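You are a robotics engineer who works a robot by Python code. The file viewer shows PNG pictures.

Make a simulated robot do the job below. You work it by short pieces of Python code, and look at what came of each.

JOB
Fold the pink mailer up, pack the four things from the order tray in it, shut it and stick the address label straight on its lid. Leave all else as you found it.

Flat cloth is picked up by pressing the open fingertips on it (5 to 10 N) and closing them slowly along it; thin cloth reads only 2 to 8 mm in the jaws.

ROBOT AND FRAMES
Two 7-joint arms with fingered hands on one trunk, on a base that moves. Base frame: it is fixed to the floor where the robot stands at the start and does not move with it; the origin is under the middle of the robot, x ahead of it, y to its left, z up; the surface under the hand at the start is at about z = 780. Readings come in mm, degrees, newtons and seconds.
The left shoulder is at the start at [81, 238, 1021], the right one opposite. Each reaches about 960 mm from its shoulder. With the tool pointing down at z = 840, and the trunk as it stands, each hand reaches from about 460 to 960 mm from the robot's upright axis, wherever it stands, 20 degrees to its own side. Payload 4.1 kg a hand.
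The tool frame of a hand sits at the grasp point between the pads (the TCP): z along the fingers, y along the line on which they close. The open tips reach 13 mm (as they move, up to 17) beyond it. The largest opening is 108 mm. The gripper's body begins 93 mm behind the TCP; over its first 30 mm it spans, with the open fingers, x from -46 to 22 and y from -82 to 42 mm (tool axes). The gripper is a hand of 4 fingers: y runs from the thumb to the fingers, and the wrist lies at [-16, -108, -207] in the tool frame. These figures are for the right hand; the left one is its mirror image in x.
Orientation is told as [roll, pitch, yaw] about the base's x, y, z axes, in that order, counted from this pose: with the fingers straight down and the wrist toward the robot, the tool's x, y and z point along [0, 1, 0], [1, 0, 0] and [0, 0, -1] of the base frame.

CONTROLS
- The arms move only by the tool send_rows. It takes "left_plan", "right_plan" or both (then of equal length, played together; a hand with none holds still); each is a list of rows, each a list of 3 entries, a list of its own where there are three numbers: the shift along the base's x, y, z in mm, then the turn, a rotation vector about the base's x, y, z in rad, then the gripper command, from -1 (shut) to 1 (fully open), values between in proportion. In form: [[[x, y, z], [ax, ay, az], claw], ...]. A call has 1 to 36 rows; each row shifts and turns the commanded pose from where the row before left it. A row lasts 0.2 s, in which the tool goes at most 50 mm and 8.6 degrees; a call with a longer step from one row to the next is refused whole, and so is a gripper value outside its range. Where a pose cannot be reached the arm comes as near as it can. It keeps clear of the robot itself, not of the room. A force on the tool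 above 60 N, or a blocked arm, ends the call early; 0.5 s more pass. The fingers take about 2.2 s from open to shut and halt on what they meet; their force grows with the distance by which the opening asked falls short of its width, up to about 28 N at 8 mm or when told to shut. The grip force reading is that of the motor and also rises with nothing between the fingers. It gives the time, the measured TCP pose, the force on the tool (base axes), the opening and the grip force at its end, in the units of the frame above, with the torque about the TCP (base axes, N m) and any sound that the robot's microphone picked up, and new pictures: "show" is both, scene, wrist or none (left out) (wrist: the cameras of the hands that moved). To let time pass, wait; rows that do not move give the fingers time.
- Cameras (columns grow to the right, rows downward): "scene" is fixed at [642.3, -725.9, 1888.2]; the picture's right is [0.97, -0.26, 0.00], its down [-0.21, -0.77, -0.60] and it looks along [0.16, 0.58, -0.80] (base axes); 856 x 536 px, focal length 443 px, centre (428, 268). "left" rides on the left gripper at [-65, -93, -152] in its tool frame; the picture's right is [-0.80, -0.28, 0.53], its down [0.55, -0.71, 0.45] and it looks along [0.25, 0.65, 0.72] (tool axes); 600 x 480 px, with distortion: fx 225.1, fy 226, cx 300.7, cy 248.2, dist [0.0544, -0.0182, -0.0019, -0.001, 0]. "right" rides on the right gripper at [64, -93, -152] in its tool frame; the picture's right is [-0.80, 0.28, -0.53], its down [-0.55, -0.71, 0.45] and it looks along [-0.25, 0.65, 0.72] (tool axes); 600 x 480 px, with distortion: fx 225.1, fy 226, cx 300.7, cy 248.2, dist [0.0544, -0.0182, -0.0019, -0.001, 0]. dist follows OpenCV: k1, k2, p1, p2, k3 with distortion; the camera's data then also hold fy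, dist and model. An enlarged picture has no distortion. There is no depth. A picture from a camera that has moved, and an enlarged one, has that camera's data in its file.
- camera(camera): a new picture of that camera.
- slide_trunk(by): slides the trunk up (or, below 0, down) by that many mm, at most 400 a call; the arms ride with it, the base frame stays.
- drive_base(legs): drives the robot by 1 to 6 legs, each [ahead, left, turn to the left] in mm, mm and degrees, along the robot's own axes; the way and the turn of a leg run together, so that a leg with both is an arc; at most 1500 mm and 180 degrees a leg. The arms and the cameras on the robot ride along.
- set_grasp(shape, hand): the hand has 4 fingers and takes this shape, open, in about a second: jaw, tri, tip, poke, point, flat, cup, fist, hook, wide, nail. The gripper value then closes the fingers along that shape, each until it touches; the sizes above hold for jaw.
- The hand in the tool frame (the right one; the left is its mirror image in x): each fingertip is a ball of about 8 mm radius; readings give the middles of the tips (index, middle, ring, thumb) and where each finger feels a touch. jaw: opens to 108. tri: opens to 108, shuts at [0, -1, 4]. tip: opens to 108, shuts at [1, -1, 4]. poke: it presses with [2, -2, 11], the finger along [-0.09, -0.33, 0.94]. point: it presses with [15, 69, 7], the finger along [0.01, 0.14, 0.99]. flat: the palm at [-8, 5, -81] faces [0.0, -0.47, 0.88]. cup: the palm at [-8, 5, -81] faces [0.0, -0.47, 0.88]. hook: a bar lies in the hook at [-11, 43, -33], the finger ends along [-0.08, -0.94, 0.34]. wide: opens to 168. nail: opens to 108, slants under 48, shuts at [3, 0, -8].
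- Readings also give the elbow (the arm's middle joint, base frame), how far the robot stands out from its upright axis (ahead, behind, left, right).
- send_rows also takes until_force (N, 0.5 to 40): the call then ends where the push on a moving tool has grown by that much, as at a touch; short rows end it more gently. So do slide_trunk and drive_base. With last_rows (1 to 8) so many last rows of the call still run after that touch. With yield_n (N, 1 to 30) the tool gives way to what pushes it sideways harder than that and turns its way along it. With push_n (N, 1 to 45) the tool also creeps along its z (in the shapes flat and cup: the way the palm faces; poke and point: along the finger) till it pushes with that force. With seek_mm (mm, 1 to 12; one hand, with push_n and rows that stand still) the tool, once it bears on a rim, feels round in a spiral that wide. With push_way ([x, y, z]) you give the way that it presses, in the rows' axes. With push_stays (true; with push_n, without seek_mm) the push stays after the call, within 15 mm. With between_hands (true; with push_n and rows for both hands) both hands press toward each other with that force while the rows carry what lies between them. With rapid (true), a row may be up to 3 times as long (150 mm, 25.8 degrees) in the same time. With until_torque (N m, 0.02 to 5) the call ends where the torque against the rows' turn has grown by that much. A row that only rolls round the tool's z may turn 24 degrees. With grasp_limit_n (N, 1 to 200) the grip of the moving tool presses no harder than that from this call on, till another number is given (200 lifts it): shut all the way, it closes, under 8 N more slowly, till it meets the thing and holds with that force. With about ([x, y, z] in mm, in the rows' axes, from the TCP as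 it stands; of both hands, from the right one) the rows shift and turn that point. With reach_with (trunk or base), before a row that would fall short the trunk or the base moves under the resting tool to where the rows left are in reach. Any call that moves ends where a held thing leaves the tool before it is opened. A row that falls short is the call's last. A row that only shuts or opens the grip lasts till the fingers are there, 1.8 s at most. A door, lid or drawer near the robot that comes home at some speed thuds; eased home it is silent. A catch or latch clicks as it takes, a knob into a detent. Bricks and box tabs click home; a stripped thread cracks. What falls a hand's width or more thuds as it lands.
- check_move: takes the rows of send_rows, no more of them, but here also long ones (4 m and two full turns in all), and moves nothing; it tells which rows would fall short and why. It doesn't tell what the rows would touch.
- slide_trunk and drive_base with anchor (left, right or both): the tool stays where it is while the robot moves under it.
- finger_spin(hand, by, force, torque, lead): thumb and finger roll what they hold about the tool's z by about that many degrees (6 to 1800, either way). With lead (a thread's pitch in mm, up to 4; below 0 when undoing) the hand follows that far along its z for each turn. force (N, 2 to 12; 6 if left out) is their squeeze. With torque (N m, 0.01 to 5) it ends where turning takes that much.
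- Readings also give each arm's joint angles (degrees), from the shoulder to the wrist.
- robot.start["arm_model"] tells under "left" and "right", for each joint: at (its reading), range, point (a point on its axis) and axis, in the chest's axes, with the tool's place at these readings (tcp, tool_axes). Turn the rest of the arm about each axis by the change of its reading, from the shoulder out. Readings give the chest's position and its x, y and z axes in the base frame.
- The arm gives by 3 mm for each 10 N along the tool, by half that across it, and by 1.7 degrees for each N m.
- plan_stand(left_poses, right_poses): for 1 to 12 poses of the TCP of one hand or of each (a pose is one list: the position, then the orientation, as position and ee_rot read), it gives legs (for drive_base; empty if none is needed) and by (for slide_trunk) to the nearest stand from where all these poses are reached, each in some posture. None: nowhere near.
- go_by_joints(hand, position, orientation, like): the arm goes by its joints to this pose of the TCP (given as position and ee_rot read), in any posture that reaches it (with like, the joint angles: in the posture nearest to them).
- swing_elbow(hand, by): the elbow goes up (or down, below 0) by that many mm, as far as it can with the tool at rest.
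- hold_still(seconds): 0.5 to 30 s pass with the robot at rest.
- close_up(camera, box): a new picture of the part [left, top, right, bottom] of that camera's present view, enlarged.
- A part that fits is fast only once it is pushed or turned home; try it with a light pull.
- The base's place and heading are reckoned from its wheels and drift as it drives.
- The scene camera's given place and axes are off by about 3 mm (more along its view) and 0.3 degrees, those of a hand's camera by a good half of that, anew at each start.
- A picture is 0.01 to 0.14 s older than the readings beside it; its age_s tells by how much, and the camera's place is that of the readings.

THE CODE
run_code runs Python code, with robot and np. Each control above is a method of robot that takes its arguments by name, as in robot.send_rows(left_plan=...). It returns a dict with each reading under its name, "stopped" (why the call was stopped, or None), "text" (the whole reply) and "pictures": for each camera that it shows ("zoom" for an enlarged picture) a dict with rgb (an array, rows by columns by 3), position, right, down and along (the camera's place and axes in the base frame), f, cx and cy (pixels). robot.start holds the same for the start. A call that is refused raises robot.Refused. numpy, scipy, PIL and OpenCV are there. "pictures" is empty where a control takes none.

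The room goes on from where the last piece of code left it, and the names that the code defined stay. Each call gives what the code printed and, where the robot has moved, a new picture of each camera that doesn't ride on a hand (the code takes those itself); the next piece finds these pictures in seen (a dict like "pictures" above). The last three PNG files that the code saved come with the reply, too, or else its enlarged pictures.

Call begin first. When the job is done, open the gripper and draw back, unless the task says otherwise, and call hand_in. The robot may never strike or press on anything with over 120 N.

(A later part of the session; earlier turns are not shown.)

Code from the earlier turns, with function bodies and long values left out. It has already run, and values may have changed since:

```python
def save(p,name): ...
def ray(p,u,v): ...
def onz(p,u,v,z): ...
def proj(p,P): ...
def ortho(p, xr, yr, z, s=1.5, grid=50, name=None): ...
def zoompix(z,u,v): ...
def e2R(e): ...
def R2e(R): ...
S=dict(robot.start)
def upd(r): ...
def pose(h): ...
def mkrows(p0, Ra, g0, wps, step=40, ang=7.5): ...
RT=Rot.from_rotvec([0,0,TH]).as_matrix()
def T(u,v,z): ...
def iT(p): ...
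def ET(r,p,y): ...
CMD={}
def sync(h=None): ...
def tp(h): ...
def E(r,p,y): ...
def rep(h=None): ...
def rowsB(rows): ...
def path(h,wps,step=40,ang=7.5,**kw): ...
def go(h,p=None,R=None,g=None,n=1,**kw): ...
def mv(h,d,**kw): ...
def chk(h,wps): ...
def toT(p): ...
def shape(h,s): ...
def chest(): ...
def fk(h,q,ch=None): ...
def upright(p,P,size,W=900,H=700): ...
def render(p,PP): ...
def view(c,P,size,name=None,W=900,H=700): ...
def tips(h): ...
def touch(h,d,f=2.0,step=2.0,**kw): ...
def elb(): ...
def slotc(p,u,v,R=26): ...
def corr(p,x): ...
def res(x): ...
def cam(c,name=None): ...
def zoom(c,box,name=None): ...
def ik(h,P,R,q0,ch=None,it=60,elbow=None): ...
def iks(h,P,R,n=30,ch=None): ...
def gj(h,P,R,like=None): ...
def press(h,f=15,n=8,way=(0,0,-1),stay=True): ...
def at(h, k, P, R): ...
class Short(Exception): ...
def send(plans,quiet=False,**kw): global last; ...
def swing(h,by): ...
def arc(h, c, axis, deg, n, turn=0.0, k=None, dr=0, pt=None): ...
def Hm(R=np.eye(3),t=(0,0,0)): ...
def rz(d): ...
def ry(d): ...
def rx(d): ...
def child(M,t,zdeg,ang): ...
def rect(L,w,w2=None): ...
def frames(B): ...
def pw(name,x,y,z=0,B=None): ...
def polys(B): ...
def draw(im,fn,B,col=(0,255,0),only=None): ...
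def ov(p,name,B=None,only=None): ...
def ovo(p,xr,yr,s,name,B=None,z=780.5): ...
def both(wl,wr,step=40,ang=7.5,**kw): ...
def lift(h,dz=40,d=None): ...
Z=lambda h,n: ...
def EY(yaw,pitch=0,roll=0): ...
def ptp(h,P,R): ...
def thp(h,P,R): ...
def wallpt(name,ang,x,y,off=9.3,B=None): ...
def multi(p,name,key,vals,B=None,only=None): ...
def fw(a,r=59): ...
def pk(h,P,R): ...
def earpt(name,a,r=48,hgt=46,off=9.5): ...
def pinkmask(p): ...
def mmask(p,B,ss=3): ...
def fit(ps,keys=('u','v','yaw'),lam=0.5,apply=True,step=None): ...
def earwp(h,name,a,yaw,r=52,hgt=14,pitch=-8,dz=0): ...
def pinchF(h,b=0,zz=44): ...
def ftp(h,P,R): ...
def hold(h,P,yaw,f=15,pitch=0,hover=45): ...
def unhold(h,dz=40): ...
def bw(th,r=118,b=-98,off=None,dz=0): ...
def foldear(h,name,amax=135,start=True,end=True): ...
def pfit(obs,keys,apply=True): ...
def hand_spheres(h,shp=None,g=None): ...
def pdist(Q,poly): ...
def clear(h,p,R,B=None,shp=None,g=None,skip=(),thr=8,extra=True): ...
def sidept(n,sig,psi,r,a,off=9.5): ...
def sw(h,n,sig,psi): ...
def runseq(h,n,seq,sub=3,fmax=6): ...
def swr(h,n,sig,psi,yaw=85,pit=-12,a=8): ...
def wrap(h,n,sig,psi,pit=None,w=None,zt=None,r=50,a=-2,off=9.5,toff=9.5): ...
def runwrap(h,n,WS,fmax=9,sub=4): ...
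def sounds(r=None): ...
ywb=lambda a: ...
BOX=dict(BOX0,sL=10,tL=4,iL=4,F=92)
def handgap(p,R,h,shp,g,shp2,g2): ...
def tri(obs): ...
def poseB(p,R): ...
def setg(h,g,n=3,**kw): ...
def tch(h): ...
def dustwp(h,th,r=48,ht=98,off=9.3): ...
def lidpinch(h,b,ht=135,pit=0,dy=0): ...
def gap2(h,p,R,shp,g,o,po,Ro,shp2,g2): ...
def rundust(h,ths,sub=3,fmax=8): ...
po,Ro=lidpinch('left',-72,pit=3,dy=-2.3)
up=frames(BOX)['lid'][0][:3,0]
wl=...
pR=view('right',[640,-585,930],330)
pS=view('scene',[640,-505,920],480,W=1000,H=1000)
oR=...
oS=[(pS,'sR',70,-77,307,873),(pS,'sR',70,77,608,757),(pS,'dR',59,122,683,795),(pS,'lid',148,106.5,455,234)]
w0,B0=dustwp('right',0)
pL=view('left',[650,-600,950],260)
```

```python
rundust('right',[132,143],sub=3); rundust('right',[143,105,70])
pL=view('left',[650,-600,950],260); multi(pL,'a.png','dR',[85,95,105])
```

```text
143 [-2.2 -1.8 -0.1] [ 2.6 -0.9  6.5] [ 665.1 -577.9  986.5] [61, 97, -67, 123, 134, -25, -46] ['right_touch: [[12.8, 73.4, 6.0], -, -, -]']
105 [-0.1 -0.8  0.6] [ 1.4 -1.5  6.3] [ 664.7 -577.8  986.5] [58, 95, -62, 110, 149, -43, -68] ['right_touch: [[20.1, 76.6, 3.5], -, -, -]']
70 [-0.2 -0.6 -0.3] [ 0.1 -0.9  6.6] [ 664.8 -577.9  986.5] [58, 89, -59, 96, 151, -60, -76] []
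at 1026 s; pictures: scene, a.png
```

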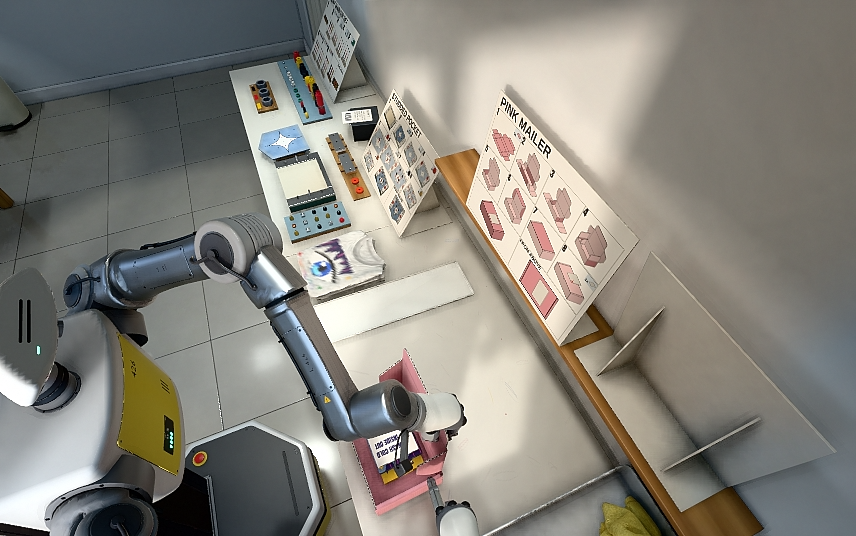

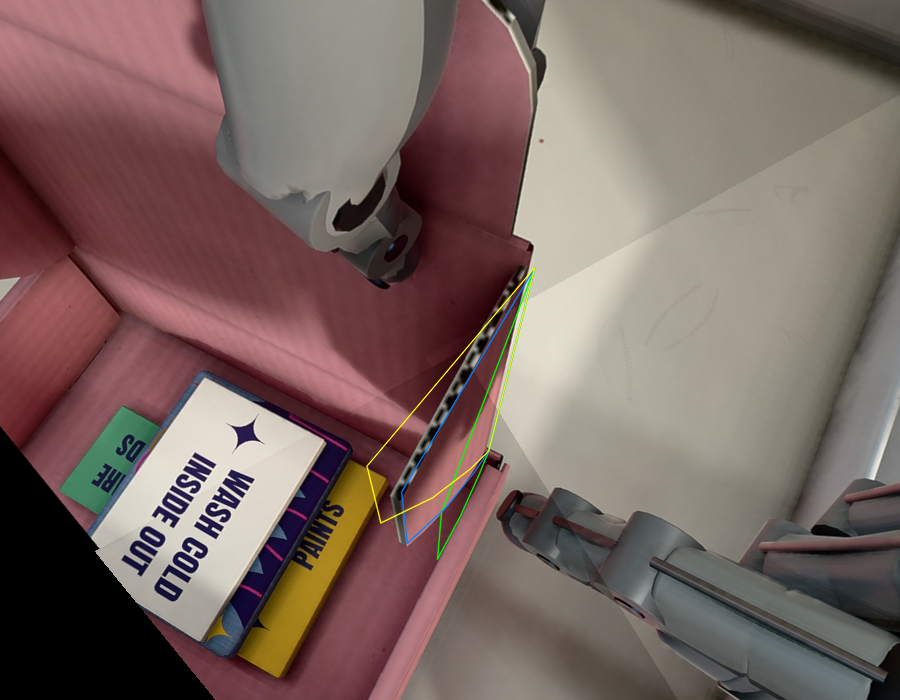

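```python
BOX['dR']=95
mv('right',[10,-50,15],step=25)
send({'left':Z('left',2)},push_n=1,push_way=(RT@-up).tolist()); sync('left')
setg('left',-0.35,n=4); sync('left'); up=frames(BOX)['lid'][0][:3,0]
mv('left',up*60,step=20)
def tuckpinch(th,ph=None,r=47,b=0,dy=-4,lag=0):
    B=dict(BOX,tuck=th); 
    if ph is not None: B['lid']=ph
    R=rz(BOX['yaw'])@EY(0,-(B['lid']+th)+lag)@rz(-dy)
    return (pw('tuck',r,b,0,B)-R@np.array([0,-3,3.5]),R,None),B
w,B=tuckpinch(0); print(w[0].round(),R2e(w[1]).round(1))
go('left',w[0],w[1],step=25)
pR=view('right',[640,-540,950],360); ov(pR,'b.png',BOX)
pS=view('scene',[640,-505,920],480,W=1000,H=1000); ov(pS,'a.png',BOX)
for t in (30,60,90,104):
    w,B=tuckpinch(t,lag=t*0.1); print(t,w[0].round(),R2e(w[1]).round(),clear('left',w[0],w[1],B,'jaw',-0.95,skip=('tuck',),thr=20))
chk('left',[tuckpinch(t,lag=t*0.1)[0] for t in range(0,105,8)])
```

```text
R p [ 629.5 -757.2  944.8] e [  0.1 -20.3  78.5] F [-0.2  0.1 -0.1] w 103.6 gf 0.1 q [59, 89, -59, 87, 153, -68, -80] so 664.0
L p [ 664.3 -577.9  986.8] e [ 0.2  2.8 -1.9] F [-0.  -1.5  1.1] w 0.0 gf 19.9 q [129, 7, -110, 84, 94, -54, 102] so 665.0
    left_touch: [[-9.2, -2.5, 4.0], [10.0, -3.2, 4.3], [27.6, -4.7, 0.9], [0.0, -4.8, 3.0]]
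L p [ 665.  -577.7  986.7] e [ 0.1  3.  -1.8] F [0.4 0.4 0.6] w 34.7 gf 0.1 q [128, 7, -110, 84, 94, -54, 102] so 664.0
L p [ 668.7 -577.4 1046.6] e [ 0.2  2.9 -1.7] F [-0.1  0.6 -0.2] w 34.7 gf 0.0 q [131, 9, -106, 81, 99, -59, 95] so 664.0
[ 666. -509. 1048.] [-0.3  4.1 -1.1]
L p [ 664.2 -510.5 1047.1] e [ 0.   3.9 -1.3] F [0.9 1.1 0.4] w 34.7 gf 0.1 q [132, 19, -109, 94, 96, -56, 99] so 664.0
30 [ 640. -510. 1044.] [  2. -23.  -1.] []
60 [ 620. -511. 1029.] [  5. -50.  -3.] []
90 [ 610. -512. 1005.] [ 17. -76. -14.] []
104 [ 610. -512.  993.] [ 83. -86. -80.] []
left hand would fall short: row 11, 12, 13, 14 (row 11: the arm would meet the robot's body; short by 4.0 mm and 4.0 degrees; another posture of the arm reaches the last pose; with reach_with the robot looks for a place from which the rows are in reach)
left
at 1033 s; pictures: scene, b.png, a.png
```

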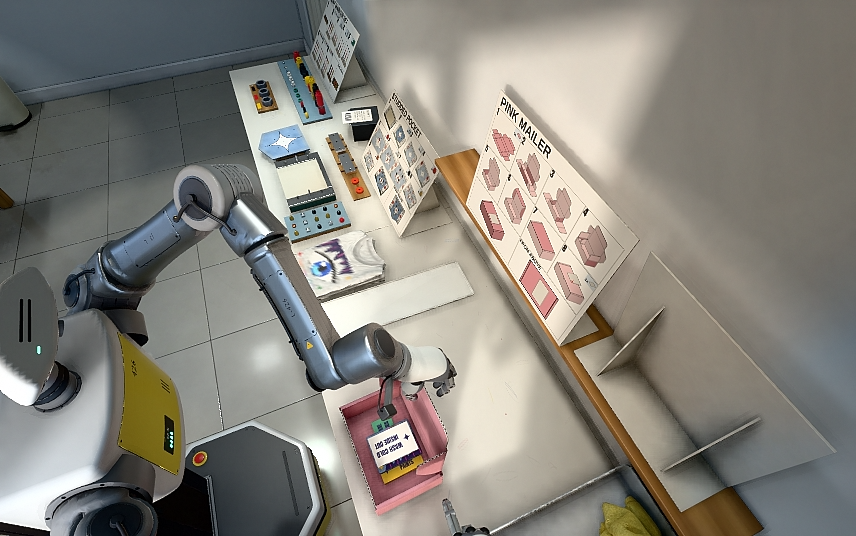

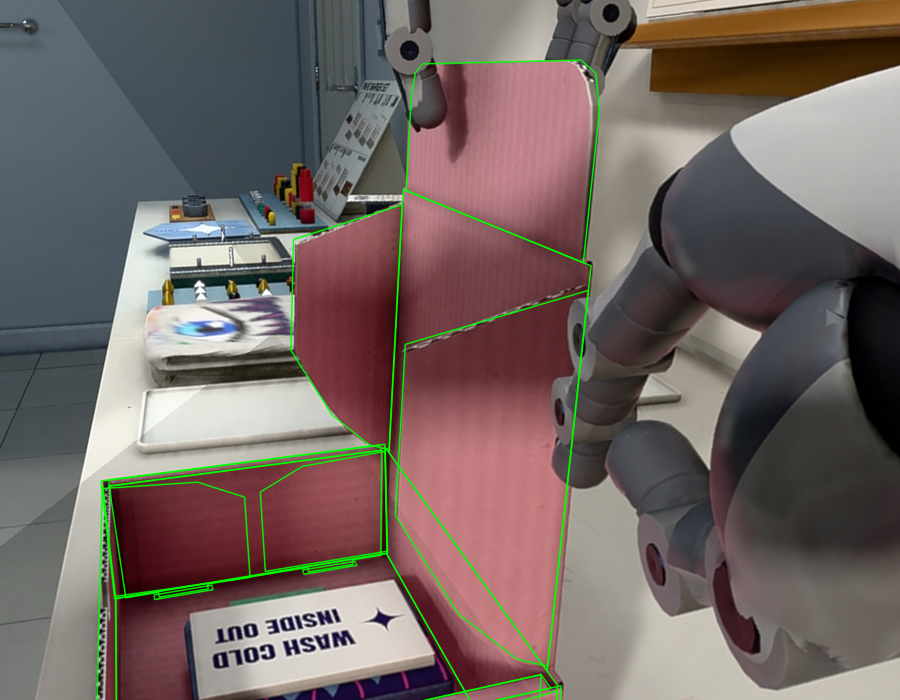

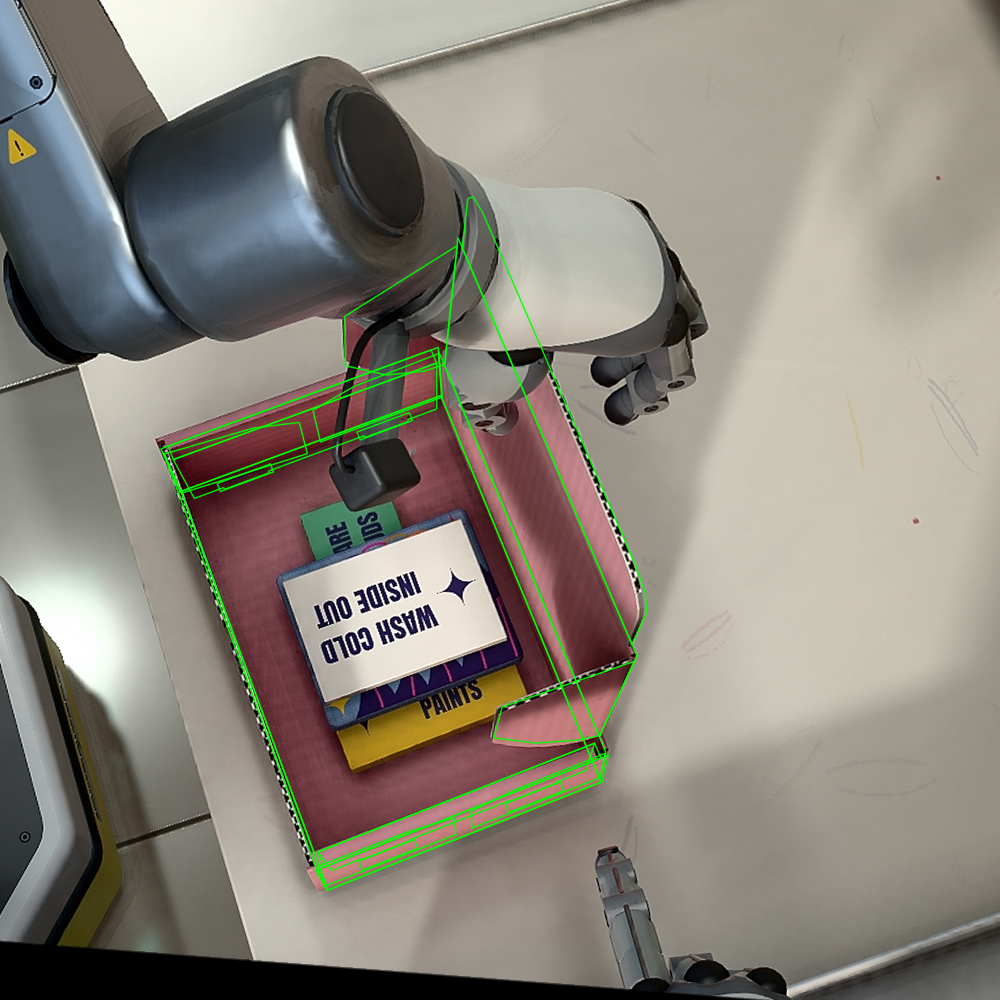

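```python
r=upd(robot.drive_base(legs=[[-75,0,0]],anchor='both')); print(r['stopped'],S['robot x, y, heading']); sync(); rep(); elb()
chk('left',[tuckpinch(t,lag=t*0.1)[0] for t in range(0,105,8)])
pR=view('right',[640,-540,950],360); ov(pR,'b.png',BOX)
```

```text
None [21.7, -334.3, 7.9]
L p [ 666.5 -509.7 1044.9] e [ 0.   4.  -1.3] F [-0.4  0.4  0. ] w 34.7 gf 0.2 q [126, 15, -109, 77, 99, -57, 86] so 646.0
R p [ 630.8 -756.3  944.7] e [  0.1 -20.2  78.5] F [ 0.4 -1.1 -0.2] w 103.6 gf 0.0 q [64, 76, -57, 69, 147, -76, -78] so 646.0
elbows [ 379. -216. 1345.] [ 267. -897. 1145.] [760.0, 289.0, 307.0, 646.0]
every row is in reach
left
at 1035 s; pictures: scene, b.png
```

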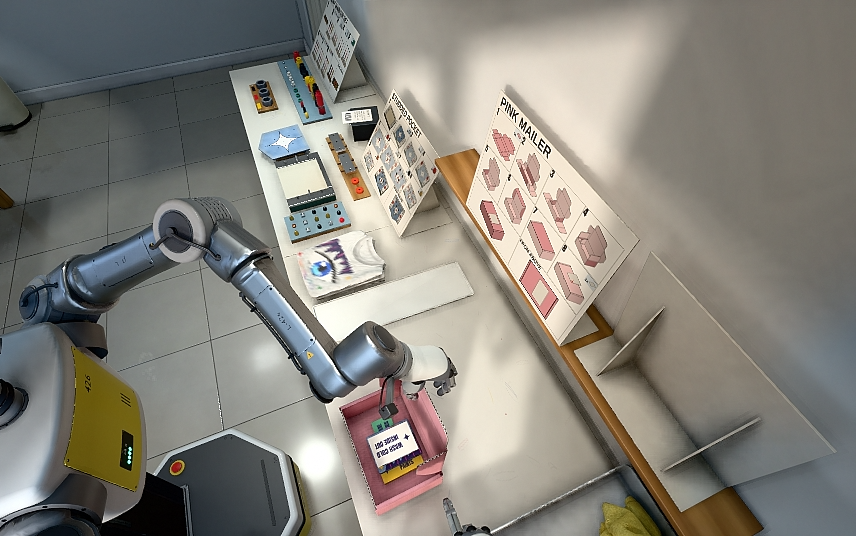

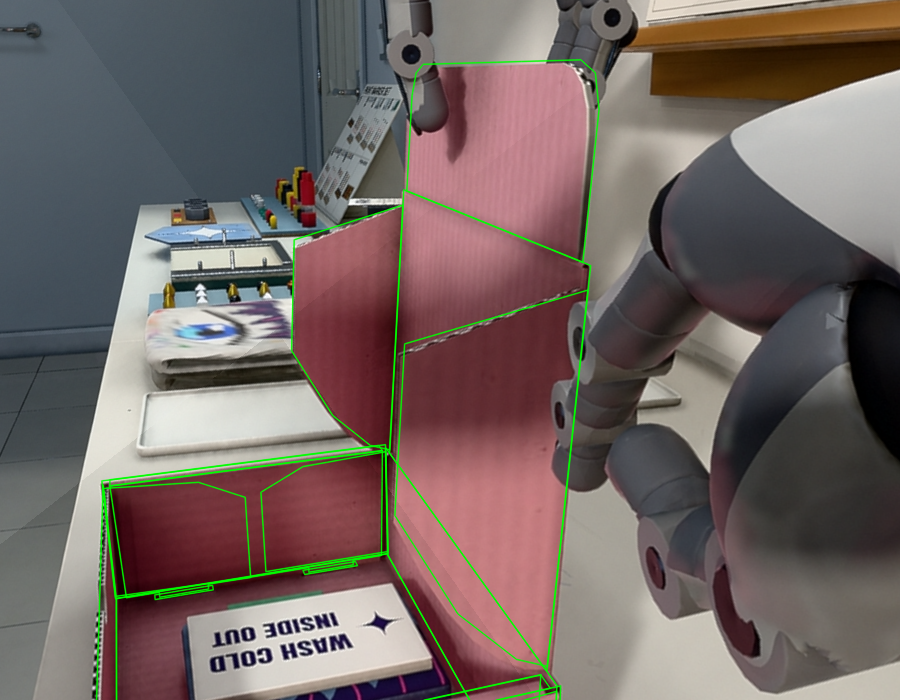

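```python
h='left'
w,B=tuckpinch(0); go(h,w[0],w[1],n=2,quiet=True)
setg(h,-1,n=7,grasp_limit_n=22)
LAG=lambda t:np.interp(t,[0,10,30,60,104],[0,-6,-4,3,10])
def runtuck(ths,sub=3,fmax=16):
    for t0,t1 in zip(ths[:-1],ths[1:]):
        path(h,[tuckpinch(t,lag=LAG(t))[0] for t in np.linspace(t0,t1,sub+1)[1:]],quiet=True)
        F=RT.T@np.array(S[h+'_contact_force']); print(t1,F.round(1),np.round(S[h+'_joint angles']).astype(int).tolist(),tch(h))
        if np.linalg.norm(F)>fmax: print('FORCE'); return False
    BOX['tuck']=t1; return True
runtuck([0,12,25,40])
pR=view('right',[640,-540,950],360); ov(pR,'b.png',BOX)
```

```text
L p [ 665.6 -509.9 1048.2] e [-0.5  4.2 -1.5] F [-0.6  0.3 -1. ] w 0.0 gf 21.8 q [126, 16, -109, 78, 99, -57, 86] so 646.0
    left_touch: [[-5.3, -1.4, 3.5], [9.0, -1.4, 2.7], [27.1, -2.8, -0.5], [-1.1, -4.2, 2.5]]
12 [-0.5 -0.2 -0.6] [133, 16, -119, 94, 74, -52, 116] ['left_touch: [[-7.1, 0.3, 2.9], [8.7, -1.1, 2.1], [28.0, -1.2, -1.7], [-0.3, -4.0, 3.2]]']
25 [-0.2  1.   2. ] [135, 14, -123, 102, 59, -58, 132] ['left_touch: [[-6.5, -0.9, 2.8], [8.5, -0.8, 1.6], [27.2, -1.3, -0.5], [-1.5, -4.5, 3.2]]']
!! off by left [-1.6 -0.8  6.7]
40 [-1.2  0.4  9.2] [133, 12, -123, 106, 47, -72, 142] ['left_touch: [[-9.1, 1.4, 2.9], [10.3, -0.5, 1.2], [26.8, -0.8, -1.7], [-0.3, -3.7, 4.9]]']
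at 1042 s; pictures: scene, b.png
```

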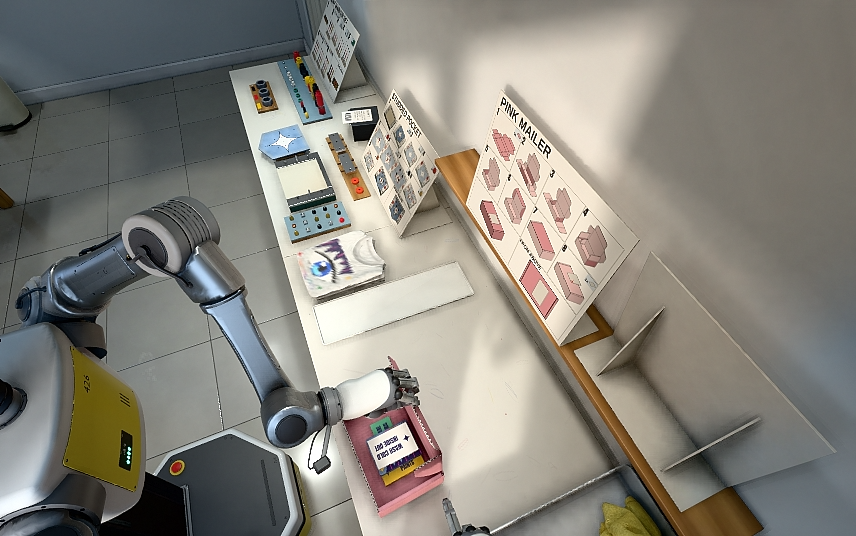

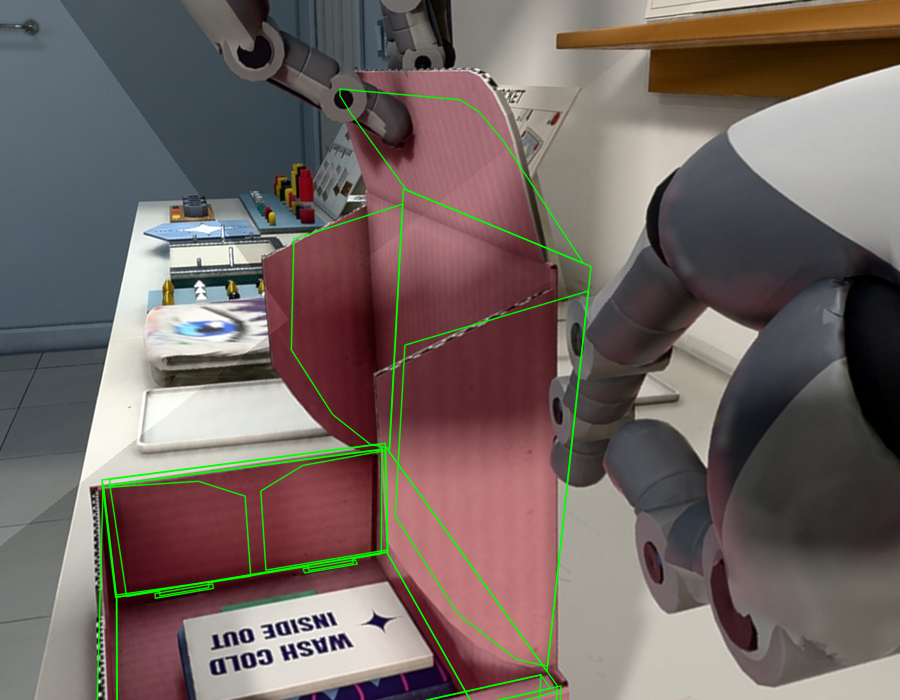

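```python
runtuck([40,48,58,70])
pR=view('right',[640,-540,950],360); ov(pR,'b.png',BOX)
```

```text
!! off by left [-1.5 -0.2  8.7]
48 [-1.  -2.2 11.6] [128, 11, -121, 107, 40, -83, 143] ['left_touch: [[-8.5, 0.7, 2.4], [8.8, -0.4, 1.1], [26.9, -0.5, -0.6], [-1.2, -3.3, 3.2]]']
!! off by left [-1.7  0.9  8.1]
58 [-1.7 -1.3 10.6] [123, 9, -120, 107, 34, -94, 143] ['left_touch: [[-10.9, 0.5, 4.0], [7.4, -1.5, 1.6], [28.0, -2.0, -0.7], [-1.6, -3.0, 3.1]]']
70 [-1.   0.4  7.9] [119, 5, -123, 105, 27, -105, 145] ['left_touch: [[-5.9, -0.1, 4.2], [8.5, -2.1, 2.1], [27.4, -1.3, -1.1], [-1.8, -3.2, 2.2]]']
at 1045 s; pictures: scene, b.png
```

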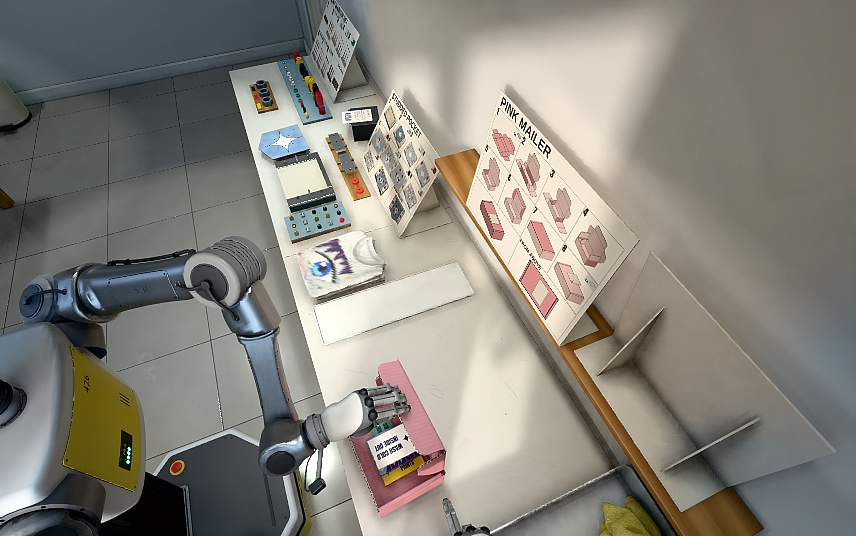

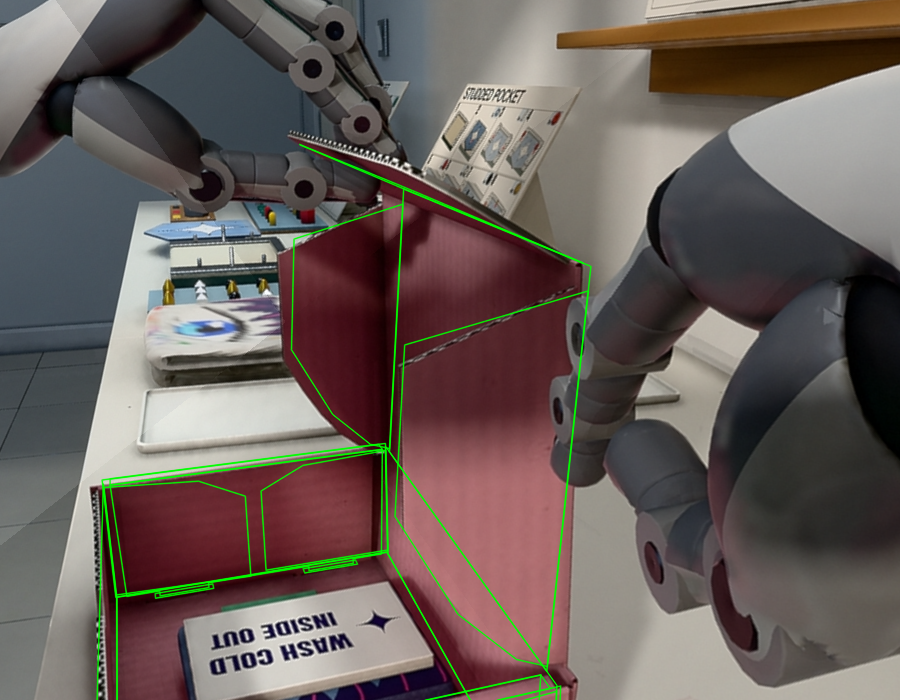

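```python
LAG=lambda t:np.interp(t,[0,10,30,60,70,104],[0,-6,-4,3,4.6,17])
r=chk('left',[tuckpinch(t,lag=LAG(t))[0] for t in range(74,107,4)])
if 'every row' in r['text']: runtuck([70,82,94,104])
elb()
pR=view('right',[640,-540,950],360); ov(pR,'b.png',BOX)
```

```text
every row is in reach
left 
82 [-0.3 -0.7  6.4] [115, 2, -125, 102, 21, -112, 145] ['left_touch: [[-7.4, 0.1, 5.4], [9.3, -1.0, 2.6], [27.5, -2.5, 0.2], [-0.7, -3.4, 1.9]]']
94 [-1.2 -2.1  5.4] [117, -5, -134, 99, 25, -116, 154] ['left_touch: [[-6.8, -0.1, 4.9], [8.8, -1.3, 2.4], [27.9, -2.9, -0.4], [-0.9, -4.0, 0.3]]']
!! off by left [-2.4  0.1 11.4]
104 [-0.9  0.4  5.3] [117, -6, -134, 99, 26, -116, 155] ['left_touch: [[-10.5, 0.0, 5.4], [9.4, -1.8, 2.7], [27.4, -2.9, 1.1], [-0.5, -4.3, 0.8]]']
elbows [ 381. -309. 1230.] [ 270. -898. 1149.] [702.0, 289.0, 319.0, 646.0]
at 1048 s; pictures: scene, b.png
```

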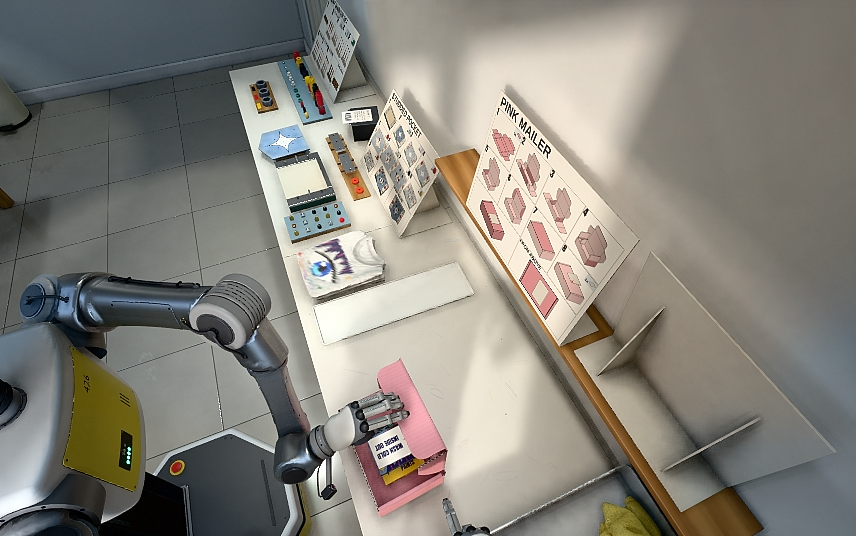

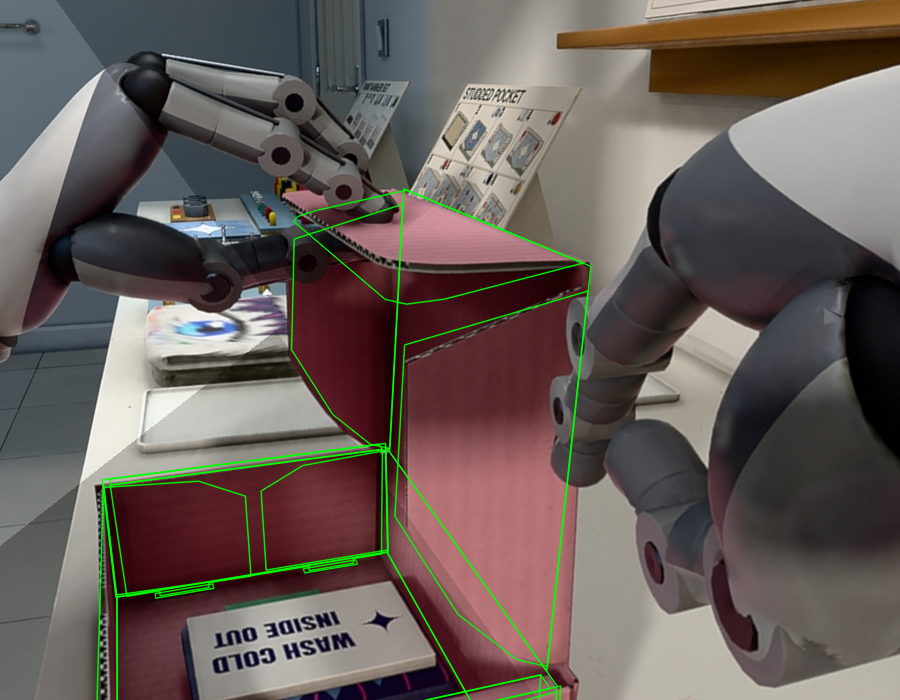

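```python
runtuck([98,80,60]); setg(h,-0.45,n=3); sync(h)
p,R=CMD[h]; go(h,p-R[:,2]*45,R,step=15)
pR=view('right',[620,-540,950],380,'b.png'); 
pS=view('scene',[640,-505,920],480,'a.png',W=1000,H=1000)
```

```text
!! off by left [-1.2 -0.9 10.1]
80 [-0.7 -0.6  1.7] [118, 4, -122, 105, 26, -106, 144] ['left_touch: [[-7.1, -0.7, 5.2], [9.8, -1.8, 2.9], [26.6, -2.4, 0.9], [-0.7, -4.1, 1.9]]']
!! off by left [ 0.8 -1.2  9.5]
60 [-0.3 -0.2  0. ] [119, 12, -114, 107, 33, -94, 136] ['left_touch: [[-8.8, -2.0, 4.0], [8.8, -2.2, 3.3], [26.5, -4.4, -0.5], [-0.2, -4.8, 3.4]]']
!! off by left [ 0.8 -1.3  9.3]
L p [ 620.5 -512.3 1037.8] e [  4.6 -47.1  -3.3] F [0.1 0.6 0.5] w 30.9 gf 0.0 q [119, 12, -114, 107, 32, -94, 136] so 646.0
L p [ 584.7 -512.5 1069.4] e [  4.5 -47.1  -3.3] F [-0.6  1.2  0.5] w 30.9 gf 0.1 q [122, 14, -110, 113, 36, -98, 136] so 646.0
at 1054 s; pictures: scene, b.png, a.png
```

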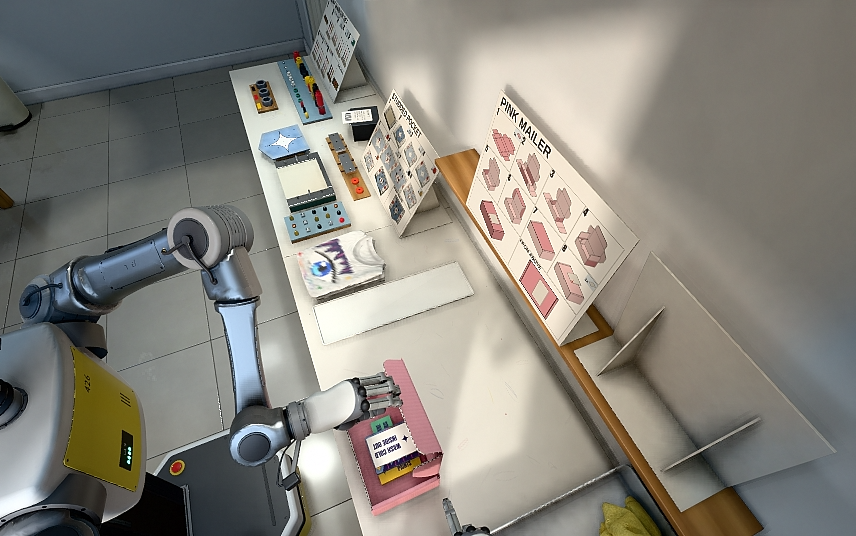

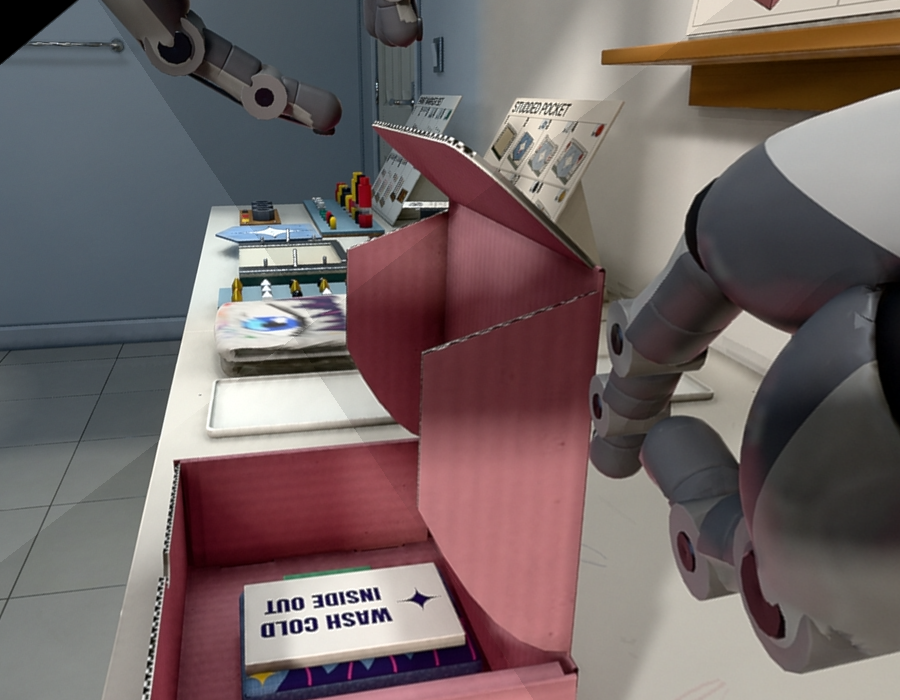

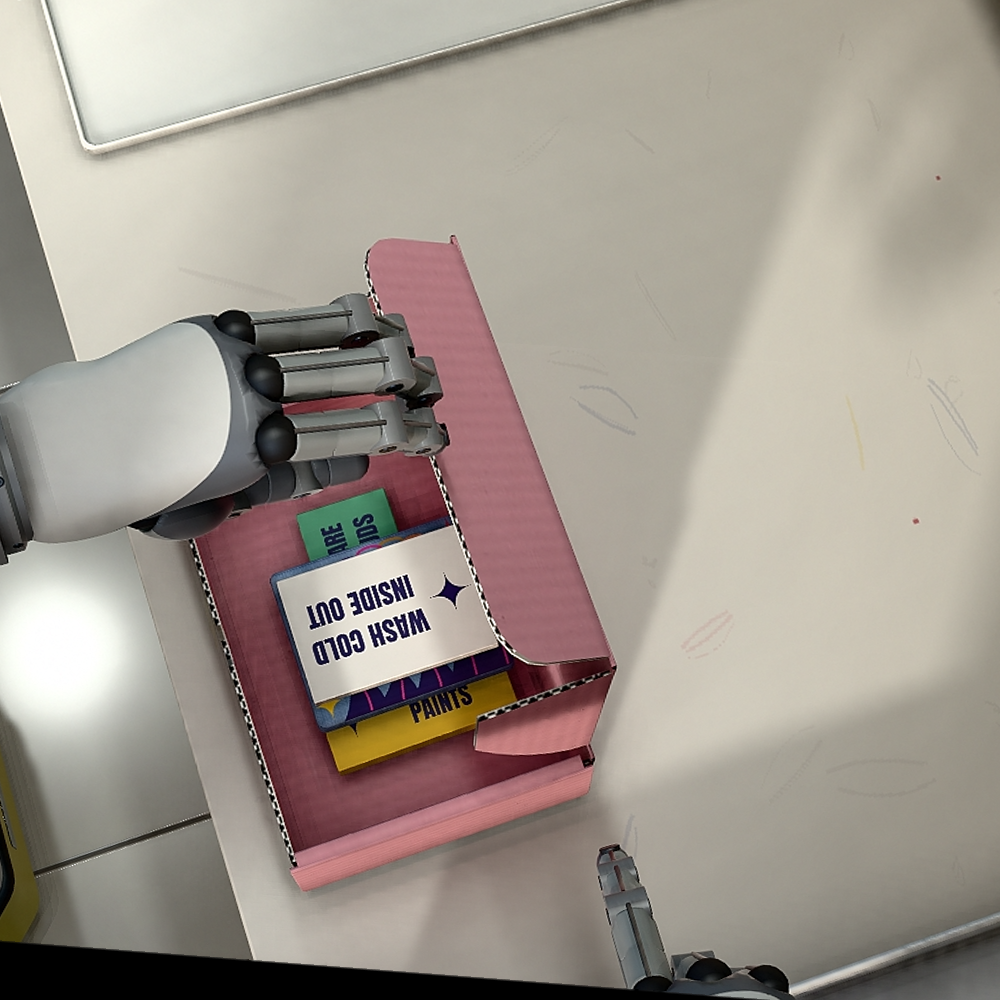

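```python
BOX.update(tuck=55,lid=-3,dL=97,dR=95)
oS=[(pS,'sR',70,-77,290,870),(pS,'sR',70,77,593,763),(pS,'lid',148,-106.5,616,667),(pS,'lid',148,106.5,455,236),(pS,'dR',59,122,476,717)]
oR=[(pR,'sL',70,77,175,461),(pR,'dR',59,122,421,353),(pR,'dL',59,-122,347,251),(pR,'lid',148,-106.5,603,268),(pR,'sR',70,77,578,672)]
pfit(oS,['u','v','yaw','lid'],apply=False); pfit(oR,['u','v','yaw','lid'],apply=False); pfit(oS+oR,['u','v','yaw','lid'])
multi(pR,'b.png','tuck',[45,55,65]); multi(pS,'a.png','tuck',[45,55,65])
```

```text
{'u': 567.1, 'v': -511.5, 'yaw': 0.6, 'lid': -3.7} res mm [ 1.2 -1.3 -1.6  0.5 -0.6  0.2 -0.3  2.7  1.3 -1.7]
{'u': 569.5, 'v': -514.7, 'yaw': 0.9, 'lid': -2.0} res mm [ 0.5 -0.8  0.1 -0.6 -1.3 -3.  -0.5  1.8  1.1  1. ]
{'u': 568.6, 'v': -512.1, 'yaw': 0.6, 'lid': -2.8} res mm [ 2.8 -1.2  0.   0.6 -1.   1.  -0.8  3.4  1.1 -0.8  0.3 -2.   0.  -2.1 -0.3 -4.3 -0.7  1.4 -1.3 -0.3]
at 1054 s; pictures: b.png, a.png
```

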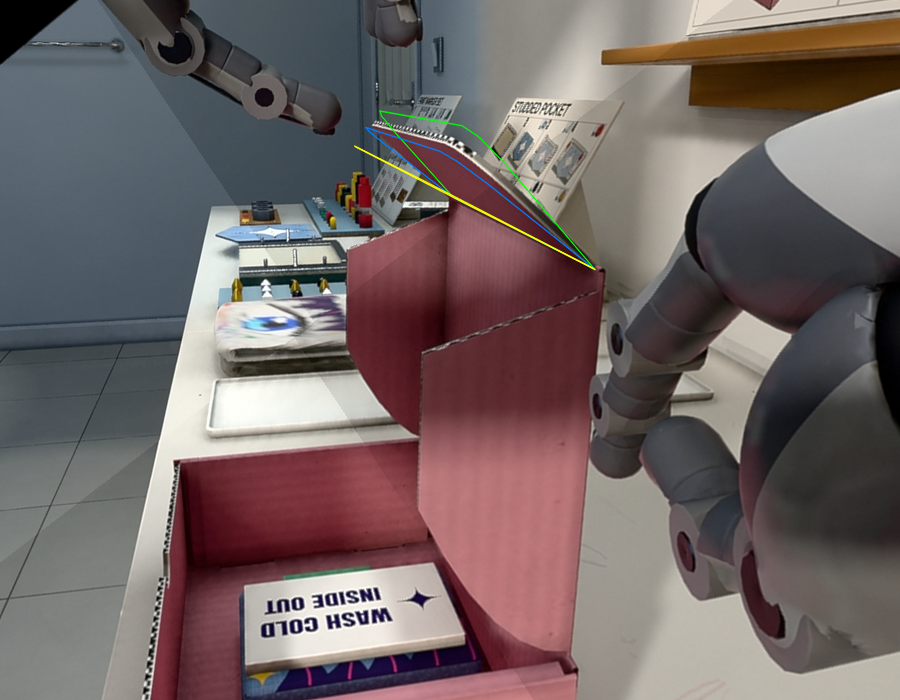

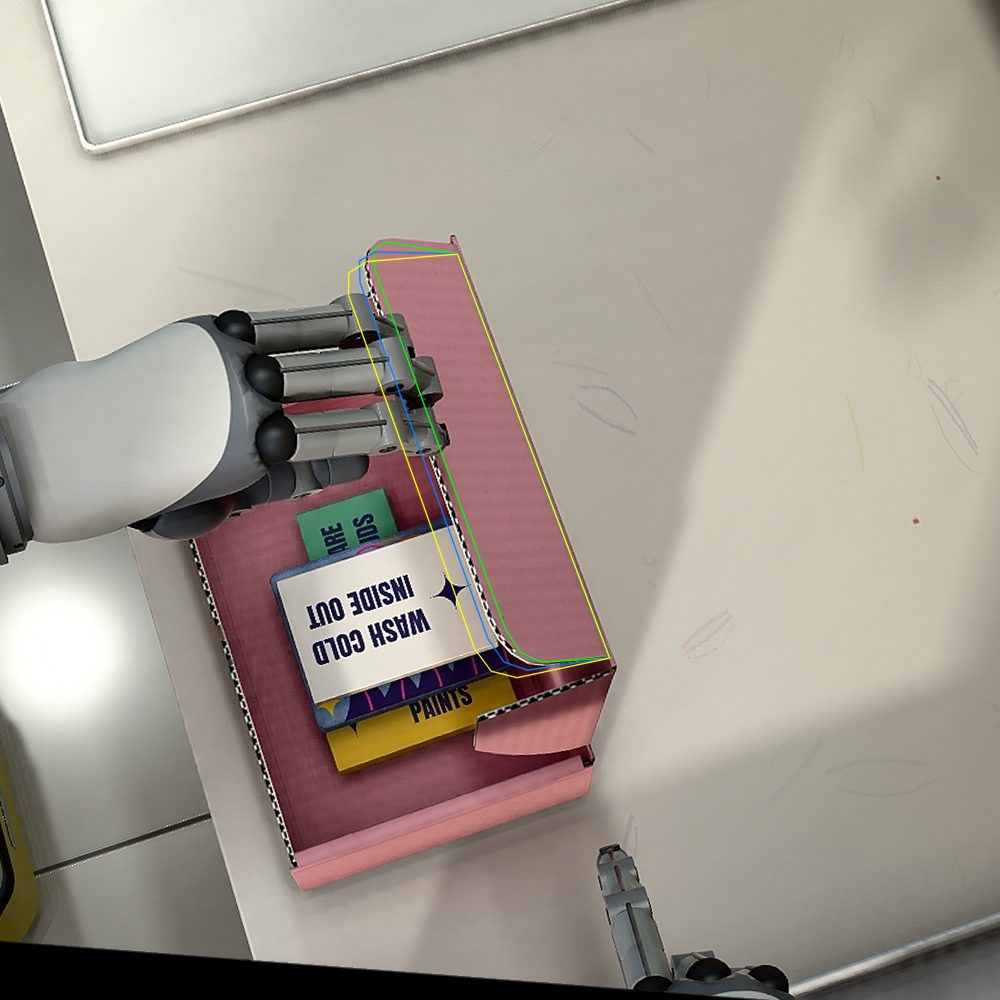

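```python
BOX.update(tuck=52)
def clos(ph,th,r=None,b=-10,off=9.5,yaw=-35):
    Psi=ph+th
    if r is None: r=np.interp(Psi,[49,174],[53,42])
    B=dict(BOX,lid=ph,tuck=th); R=EY(yaw+BOX['yaw'],np.interp(Psi,[49,174],[-10,-45]))
    return (ptp('left',pw('tuck',r,b,-off,B),R),R,None),B
PATH=[(-3,52),(8,59),(18,64),(28,76),(38,90),(50,102),(60,107),(66,107),(71,104)]
def backstop(gap=0,b=-25,z=830):
    R=EY(BOX['yaw']+82.5); P=pw('floor',78+9.5+gap,b,0); P[2]=z
    return P+R@np.array([-1,0,0.]),R
pb,Rk=backstop()
print(pb.round())
for q in PATH:
    w,B=clos(*q); tip=pw('tuck',63,0,0,B); tb=frames(B)['floor'][0]; loc=(tip-tb[:3,3])@tb[:3,:3]
    print(q,w[0].round(),'tuck tip',loc.round(1),clear('left',w[0],w[1],B,'point'),clear('right',pb,Rk,B,'jaw',1),gap2('left',w[0],w[1],'point',None,'right',pb,Rk,'jaw',1))
w,B=clos(-3,52,off=40)
wl=[(np.array([570,-480,1090.]),EY(-20,-25),None),w]
chk('left',wl+[clos(*q)[0] for q in PATH])
chk('right',[(pb+[45,-100,100],Rk,None),(pb+[25,0,60],Rk,None),(pb+[25,0,0],Rk,None),(pb,Rk,None)])
```

```text
[ 657. -536.  830.]
(-3, 52) [ 573. -472. 1029.] tuck tip [ 36.7  -0.  258.1] ['tuck-idxtip -0'] ['B-thumb -5', 'lid-wrist -31', 'tuck-wrist -30', 'dR-wrist -29'] (63, 'idxtip', 'wrist')
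(8, 59) [ 536. -473. 1009.] tuck tip [ -2.1   0.  240.2] ['tuck-idxtip 0'] ['B-thumb -5', 'lid-thumb -4', 'tuck-wrist -3', 'dR-cam -7'] (77, 'idxtip', 'palm')
(18, 64) [ 507. -474.  986.] tuck tip [-31.6   0.  218.5] ['tuck-idxtip -0'] ['B-thumb -5', 'lid-thumb -4', 'tuck-cam -8', 'dR-cam -10'] (78, 'idxtip', 'cam')
(28, 76) [ 485. -476.  951.] tuck tip [-54.1   0.  184.4] ['tuck-idxtip -0'] ['B-thumb -5', 'lid-cam -15', 'tuck-cam -11', 'dR-cam -12'] (85, 'idxtip', 'cam')
(38, 90) [ 473. -478.  911.] tuck tip [-64.3   0.  146.8] ['tuck-idxtip 0'] ['B-thumb -5', 'lid-thumb -4', 'dR-thumb 7'] (98, 'idxtip', 'cam')
(50, 102) [ 468. -481.  870.] tuck tip [-66.5   0.  108.5] ['tuck-idxtip 0'] ['B-thumb -5', 'lid-thumb -4', 'dR-thumb 8'] (117, 'idxtip', 'cam')
(60, 107) [ 466. -483.  840.] tuck tip [-65.8   0.   81.6] ['tuck-idxtip 0'] ['B-thumb -5', 'lid-thumb -4', 'dR-thumb 8'] (133, 'idxtip', 'cam')
(66, 107) [ 464. -484.  823.] tuck tip [-66.4  -0.   66.7] ['tuck-idxtip -0'] ['B-thumb -5', 'lid-thumb -4', 'dR-thumb 8'] (142, 'idxtip', 'palm')
(71, 104) [ 461. -484.  811.] tuck tip [-68.9   0.   54.4] ['F-idxtip -2', 'tuck-idxtip -0'] ['B-thumb -5', 'lid-thumb -4', 'dR-thumb 8'] (149, 'idxtip', 'palm')
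every row is in reach
left 
every row is in reach
right
at 1054 s; pictures: scene
```

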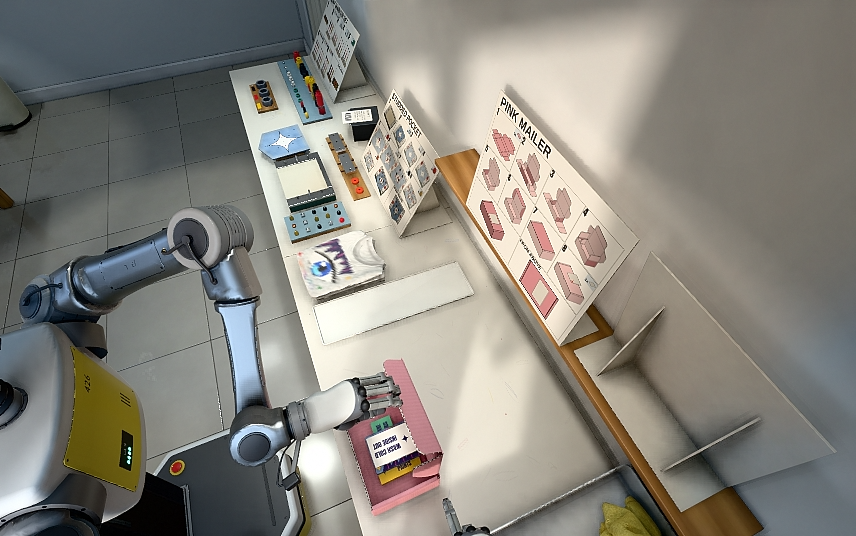

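```python
def backstop(gap=0,b=-28,z=829,lean=18):
    R=rz(BOX['yaw'])@ry(lean)@EY(83); P=pw('floor',78+8.5+gap,b,0); P[2]=z
    mid=(np.array([9,61,4.])+np.array([-7,-61,2.]))/2
    return P-R@mid,R
pb,Rk=backstop(); print(pb.round(),[(pb+Rk@np.array(t)).round() for t in ([9,61,4],[-10,62,4],[-28,62,0],[-7,-61,2])])
for q in PATH:
    w,B=clos(*q); print(q,clear('right',pb,Rk,B,'jaw',1,thr=12),clear('right',pb+[50,0,0],Rk,B,'jaw',1,thr=12))
wr=[(np.array([690,-740,935.]),EY(80,-10),None),(pb+[45,-130,70],Rk,None),(pb+[45,0,10],Rk,None)]
chk('right',wr+[(pb+[25,0,0],Rk,None),(pb,Rk,None)])
for t in np.linspace(0,1,6):
    for (a,b) in ((0,1),(1,2)):
        p=wr[a][0]*(1-t)+wr[b][0]*t; print(a,round(t,1),clear('right',p,Rk,BOX,'jaw',1,thr=15))
```

```text
[ 657. -539.  832.] [array([ 654., -478.,  828.]), array([ 672., -479.,  822.]), array([ 690., -481.,  821.]), array([ 657., -601.,  830.])]
(-3, 52) ['B-thumbtip -3', 'lid-cam -0', 'tuck-cam -5', 'dR-cam -6', 'iR-thumb 11'] ['lid-cam 9', 'tuck-cam 11', 'dR-cam 11']
(8, 59) ['B-thumbtip -3', 'lid-cam -11', 'tuck-cam -7', 'dR-cam -7', 'iR-thumb 11'] []
(18, 64) ['B-thumbtip -3', 'lid-thumb 2', 'dR-thumb 8', 'iR-thumb 11'] []
(28, 76) ['B-thumbtip -3', 'lid-thumb 2', 'dR-thumb 8', 'iR-thumb 11'] []
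(38, 90) ['B-thumbtip -3', 'lid-thumb 2', 'dR-thumb 9', 'iR-thumb 11'] []
(50, 102) ['B-thumbtip -3', 'lid-thumb 2', 'dR-thumb 9', 'iR-thumb 11'] []
(60, 107) ['B-thumbtip -3', 'lid-thumb 2', 'dR-thumb 9', 'iR-thumb 11'] []
(66, 107) ['B-thumbtip -3', 'lid-thumb 2', 'dR-thumb 9', 'iR-thumb 11'] []
(71, 104) ['B-thumbtip -3', 'lid-thumb 2', 'dR-thumb 9', 'iR-thumb 11'] []
right hand would fall short: row 2 (row 2: the arm is stretched; short by 8.0 mm and 2.0 degrees; another posture of the arm reaches the last pose; with reach_with the robot looks for a place from which the rows are in reach)
right 
0 0.0 []
1 0.0 []
0 0.2 []
1 0.2 []
0 0.4 []
1 0.4 []
0 0.6 []
1 0.6 []
0 0.8 []
1 0.8 []
0 1.0 []
1 1.0 ['lid-cam 7', 'tuck-cam 9', 'dR-cam 11']
at 1054 s; pictures: scene
```

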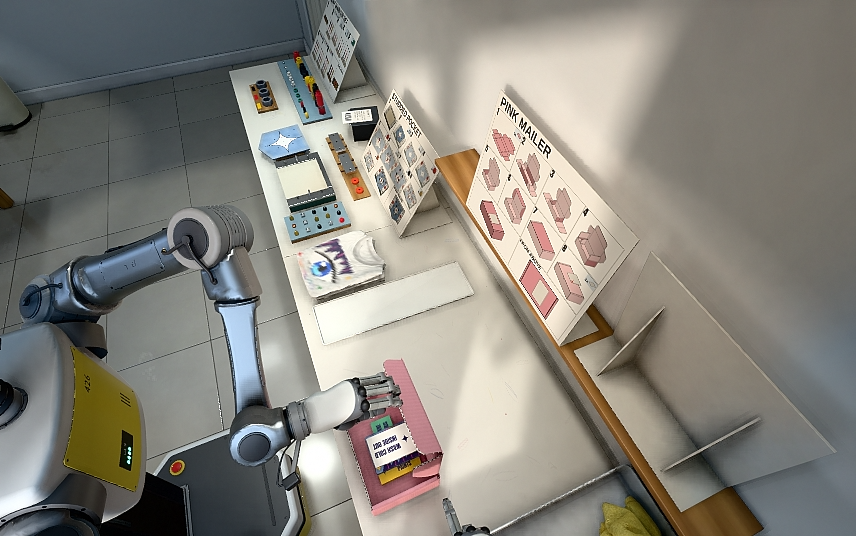

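```python
h='left'
path(h,[(np.array([560,-490,1095.]),EY(-15,-30),None)]); shape(h,'point')
w,B=clos(-3,52,off=45); path(h,[(w[0]+[-10,0,25],w[1],None),w]); print(tips(h)[0].round(1),pw('tuck',53,-10,-45).round(1))
w,B=clos(-3,52,off=14); go(h,w[0],w[1],step=10)
pR=view('right',[620,-540,950],380); ov(pR,'b.png',BOX)
```

```text
L p [ 556.6 -490.8 1095.7] e [  0.  -30.3 -15. ] F [ 0.4 -0.7 -1. ] w 30.9 gf 0.0 q [123, 31, -104, 123, 39, -75, 125] so 647.0
left point [[-15.0, 68.8, -0.9], [10.9, -8.3, -54.4], [27.2, -11.1, -63.6], [-12.0, 38.4, -30.4]] None
L p [ 592.8 -472.  1055.6] e [ -0.2 -10.1 -34.2] F [1.2 0.7 0.3] w 104.1 gf 0.0 q [120, 37, -105, 112, 58, -42, 90] so 646.0
[ 639.7 -522.2 1067.6] [ 641.7 -521.3 1066.5]
L p [ 573.8 -470.9 1031. ] e [ -0.2 -10.  -34.2] F [-0.4 -0.2 -0.5] w 104.1 gf 0.1 q [118, 37, -105, 116, 52, -44, 96] so 646.0
at 1060 s; pictures: scene, b.png
```

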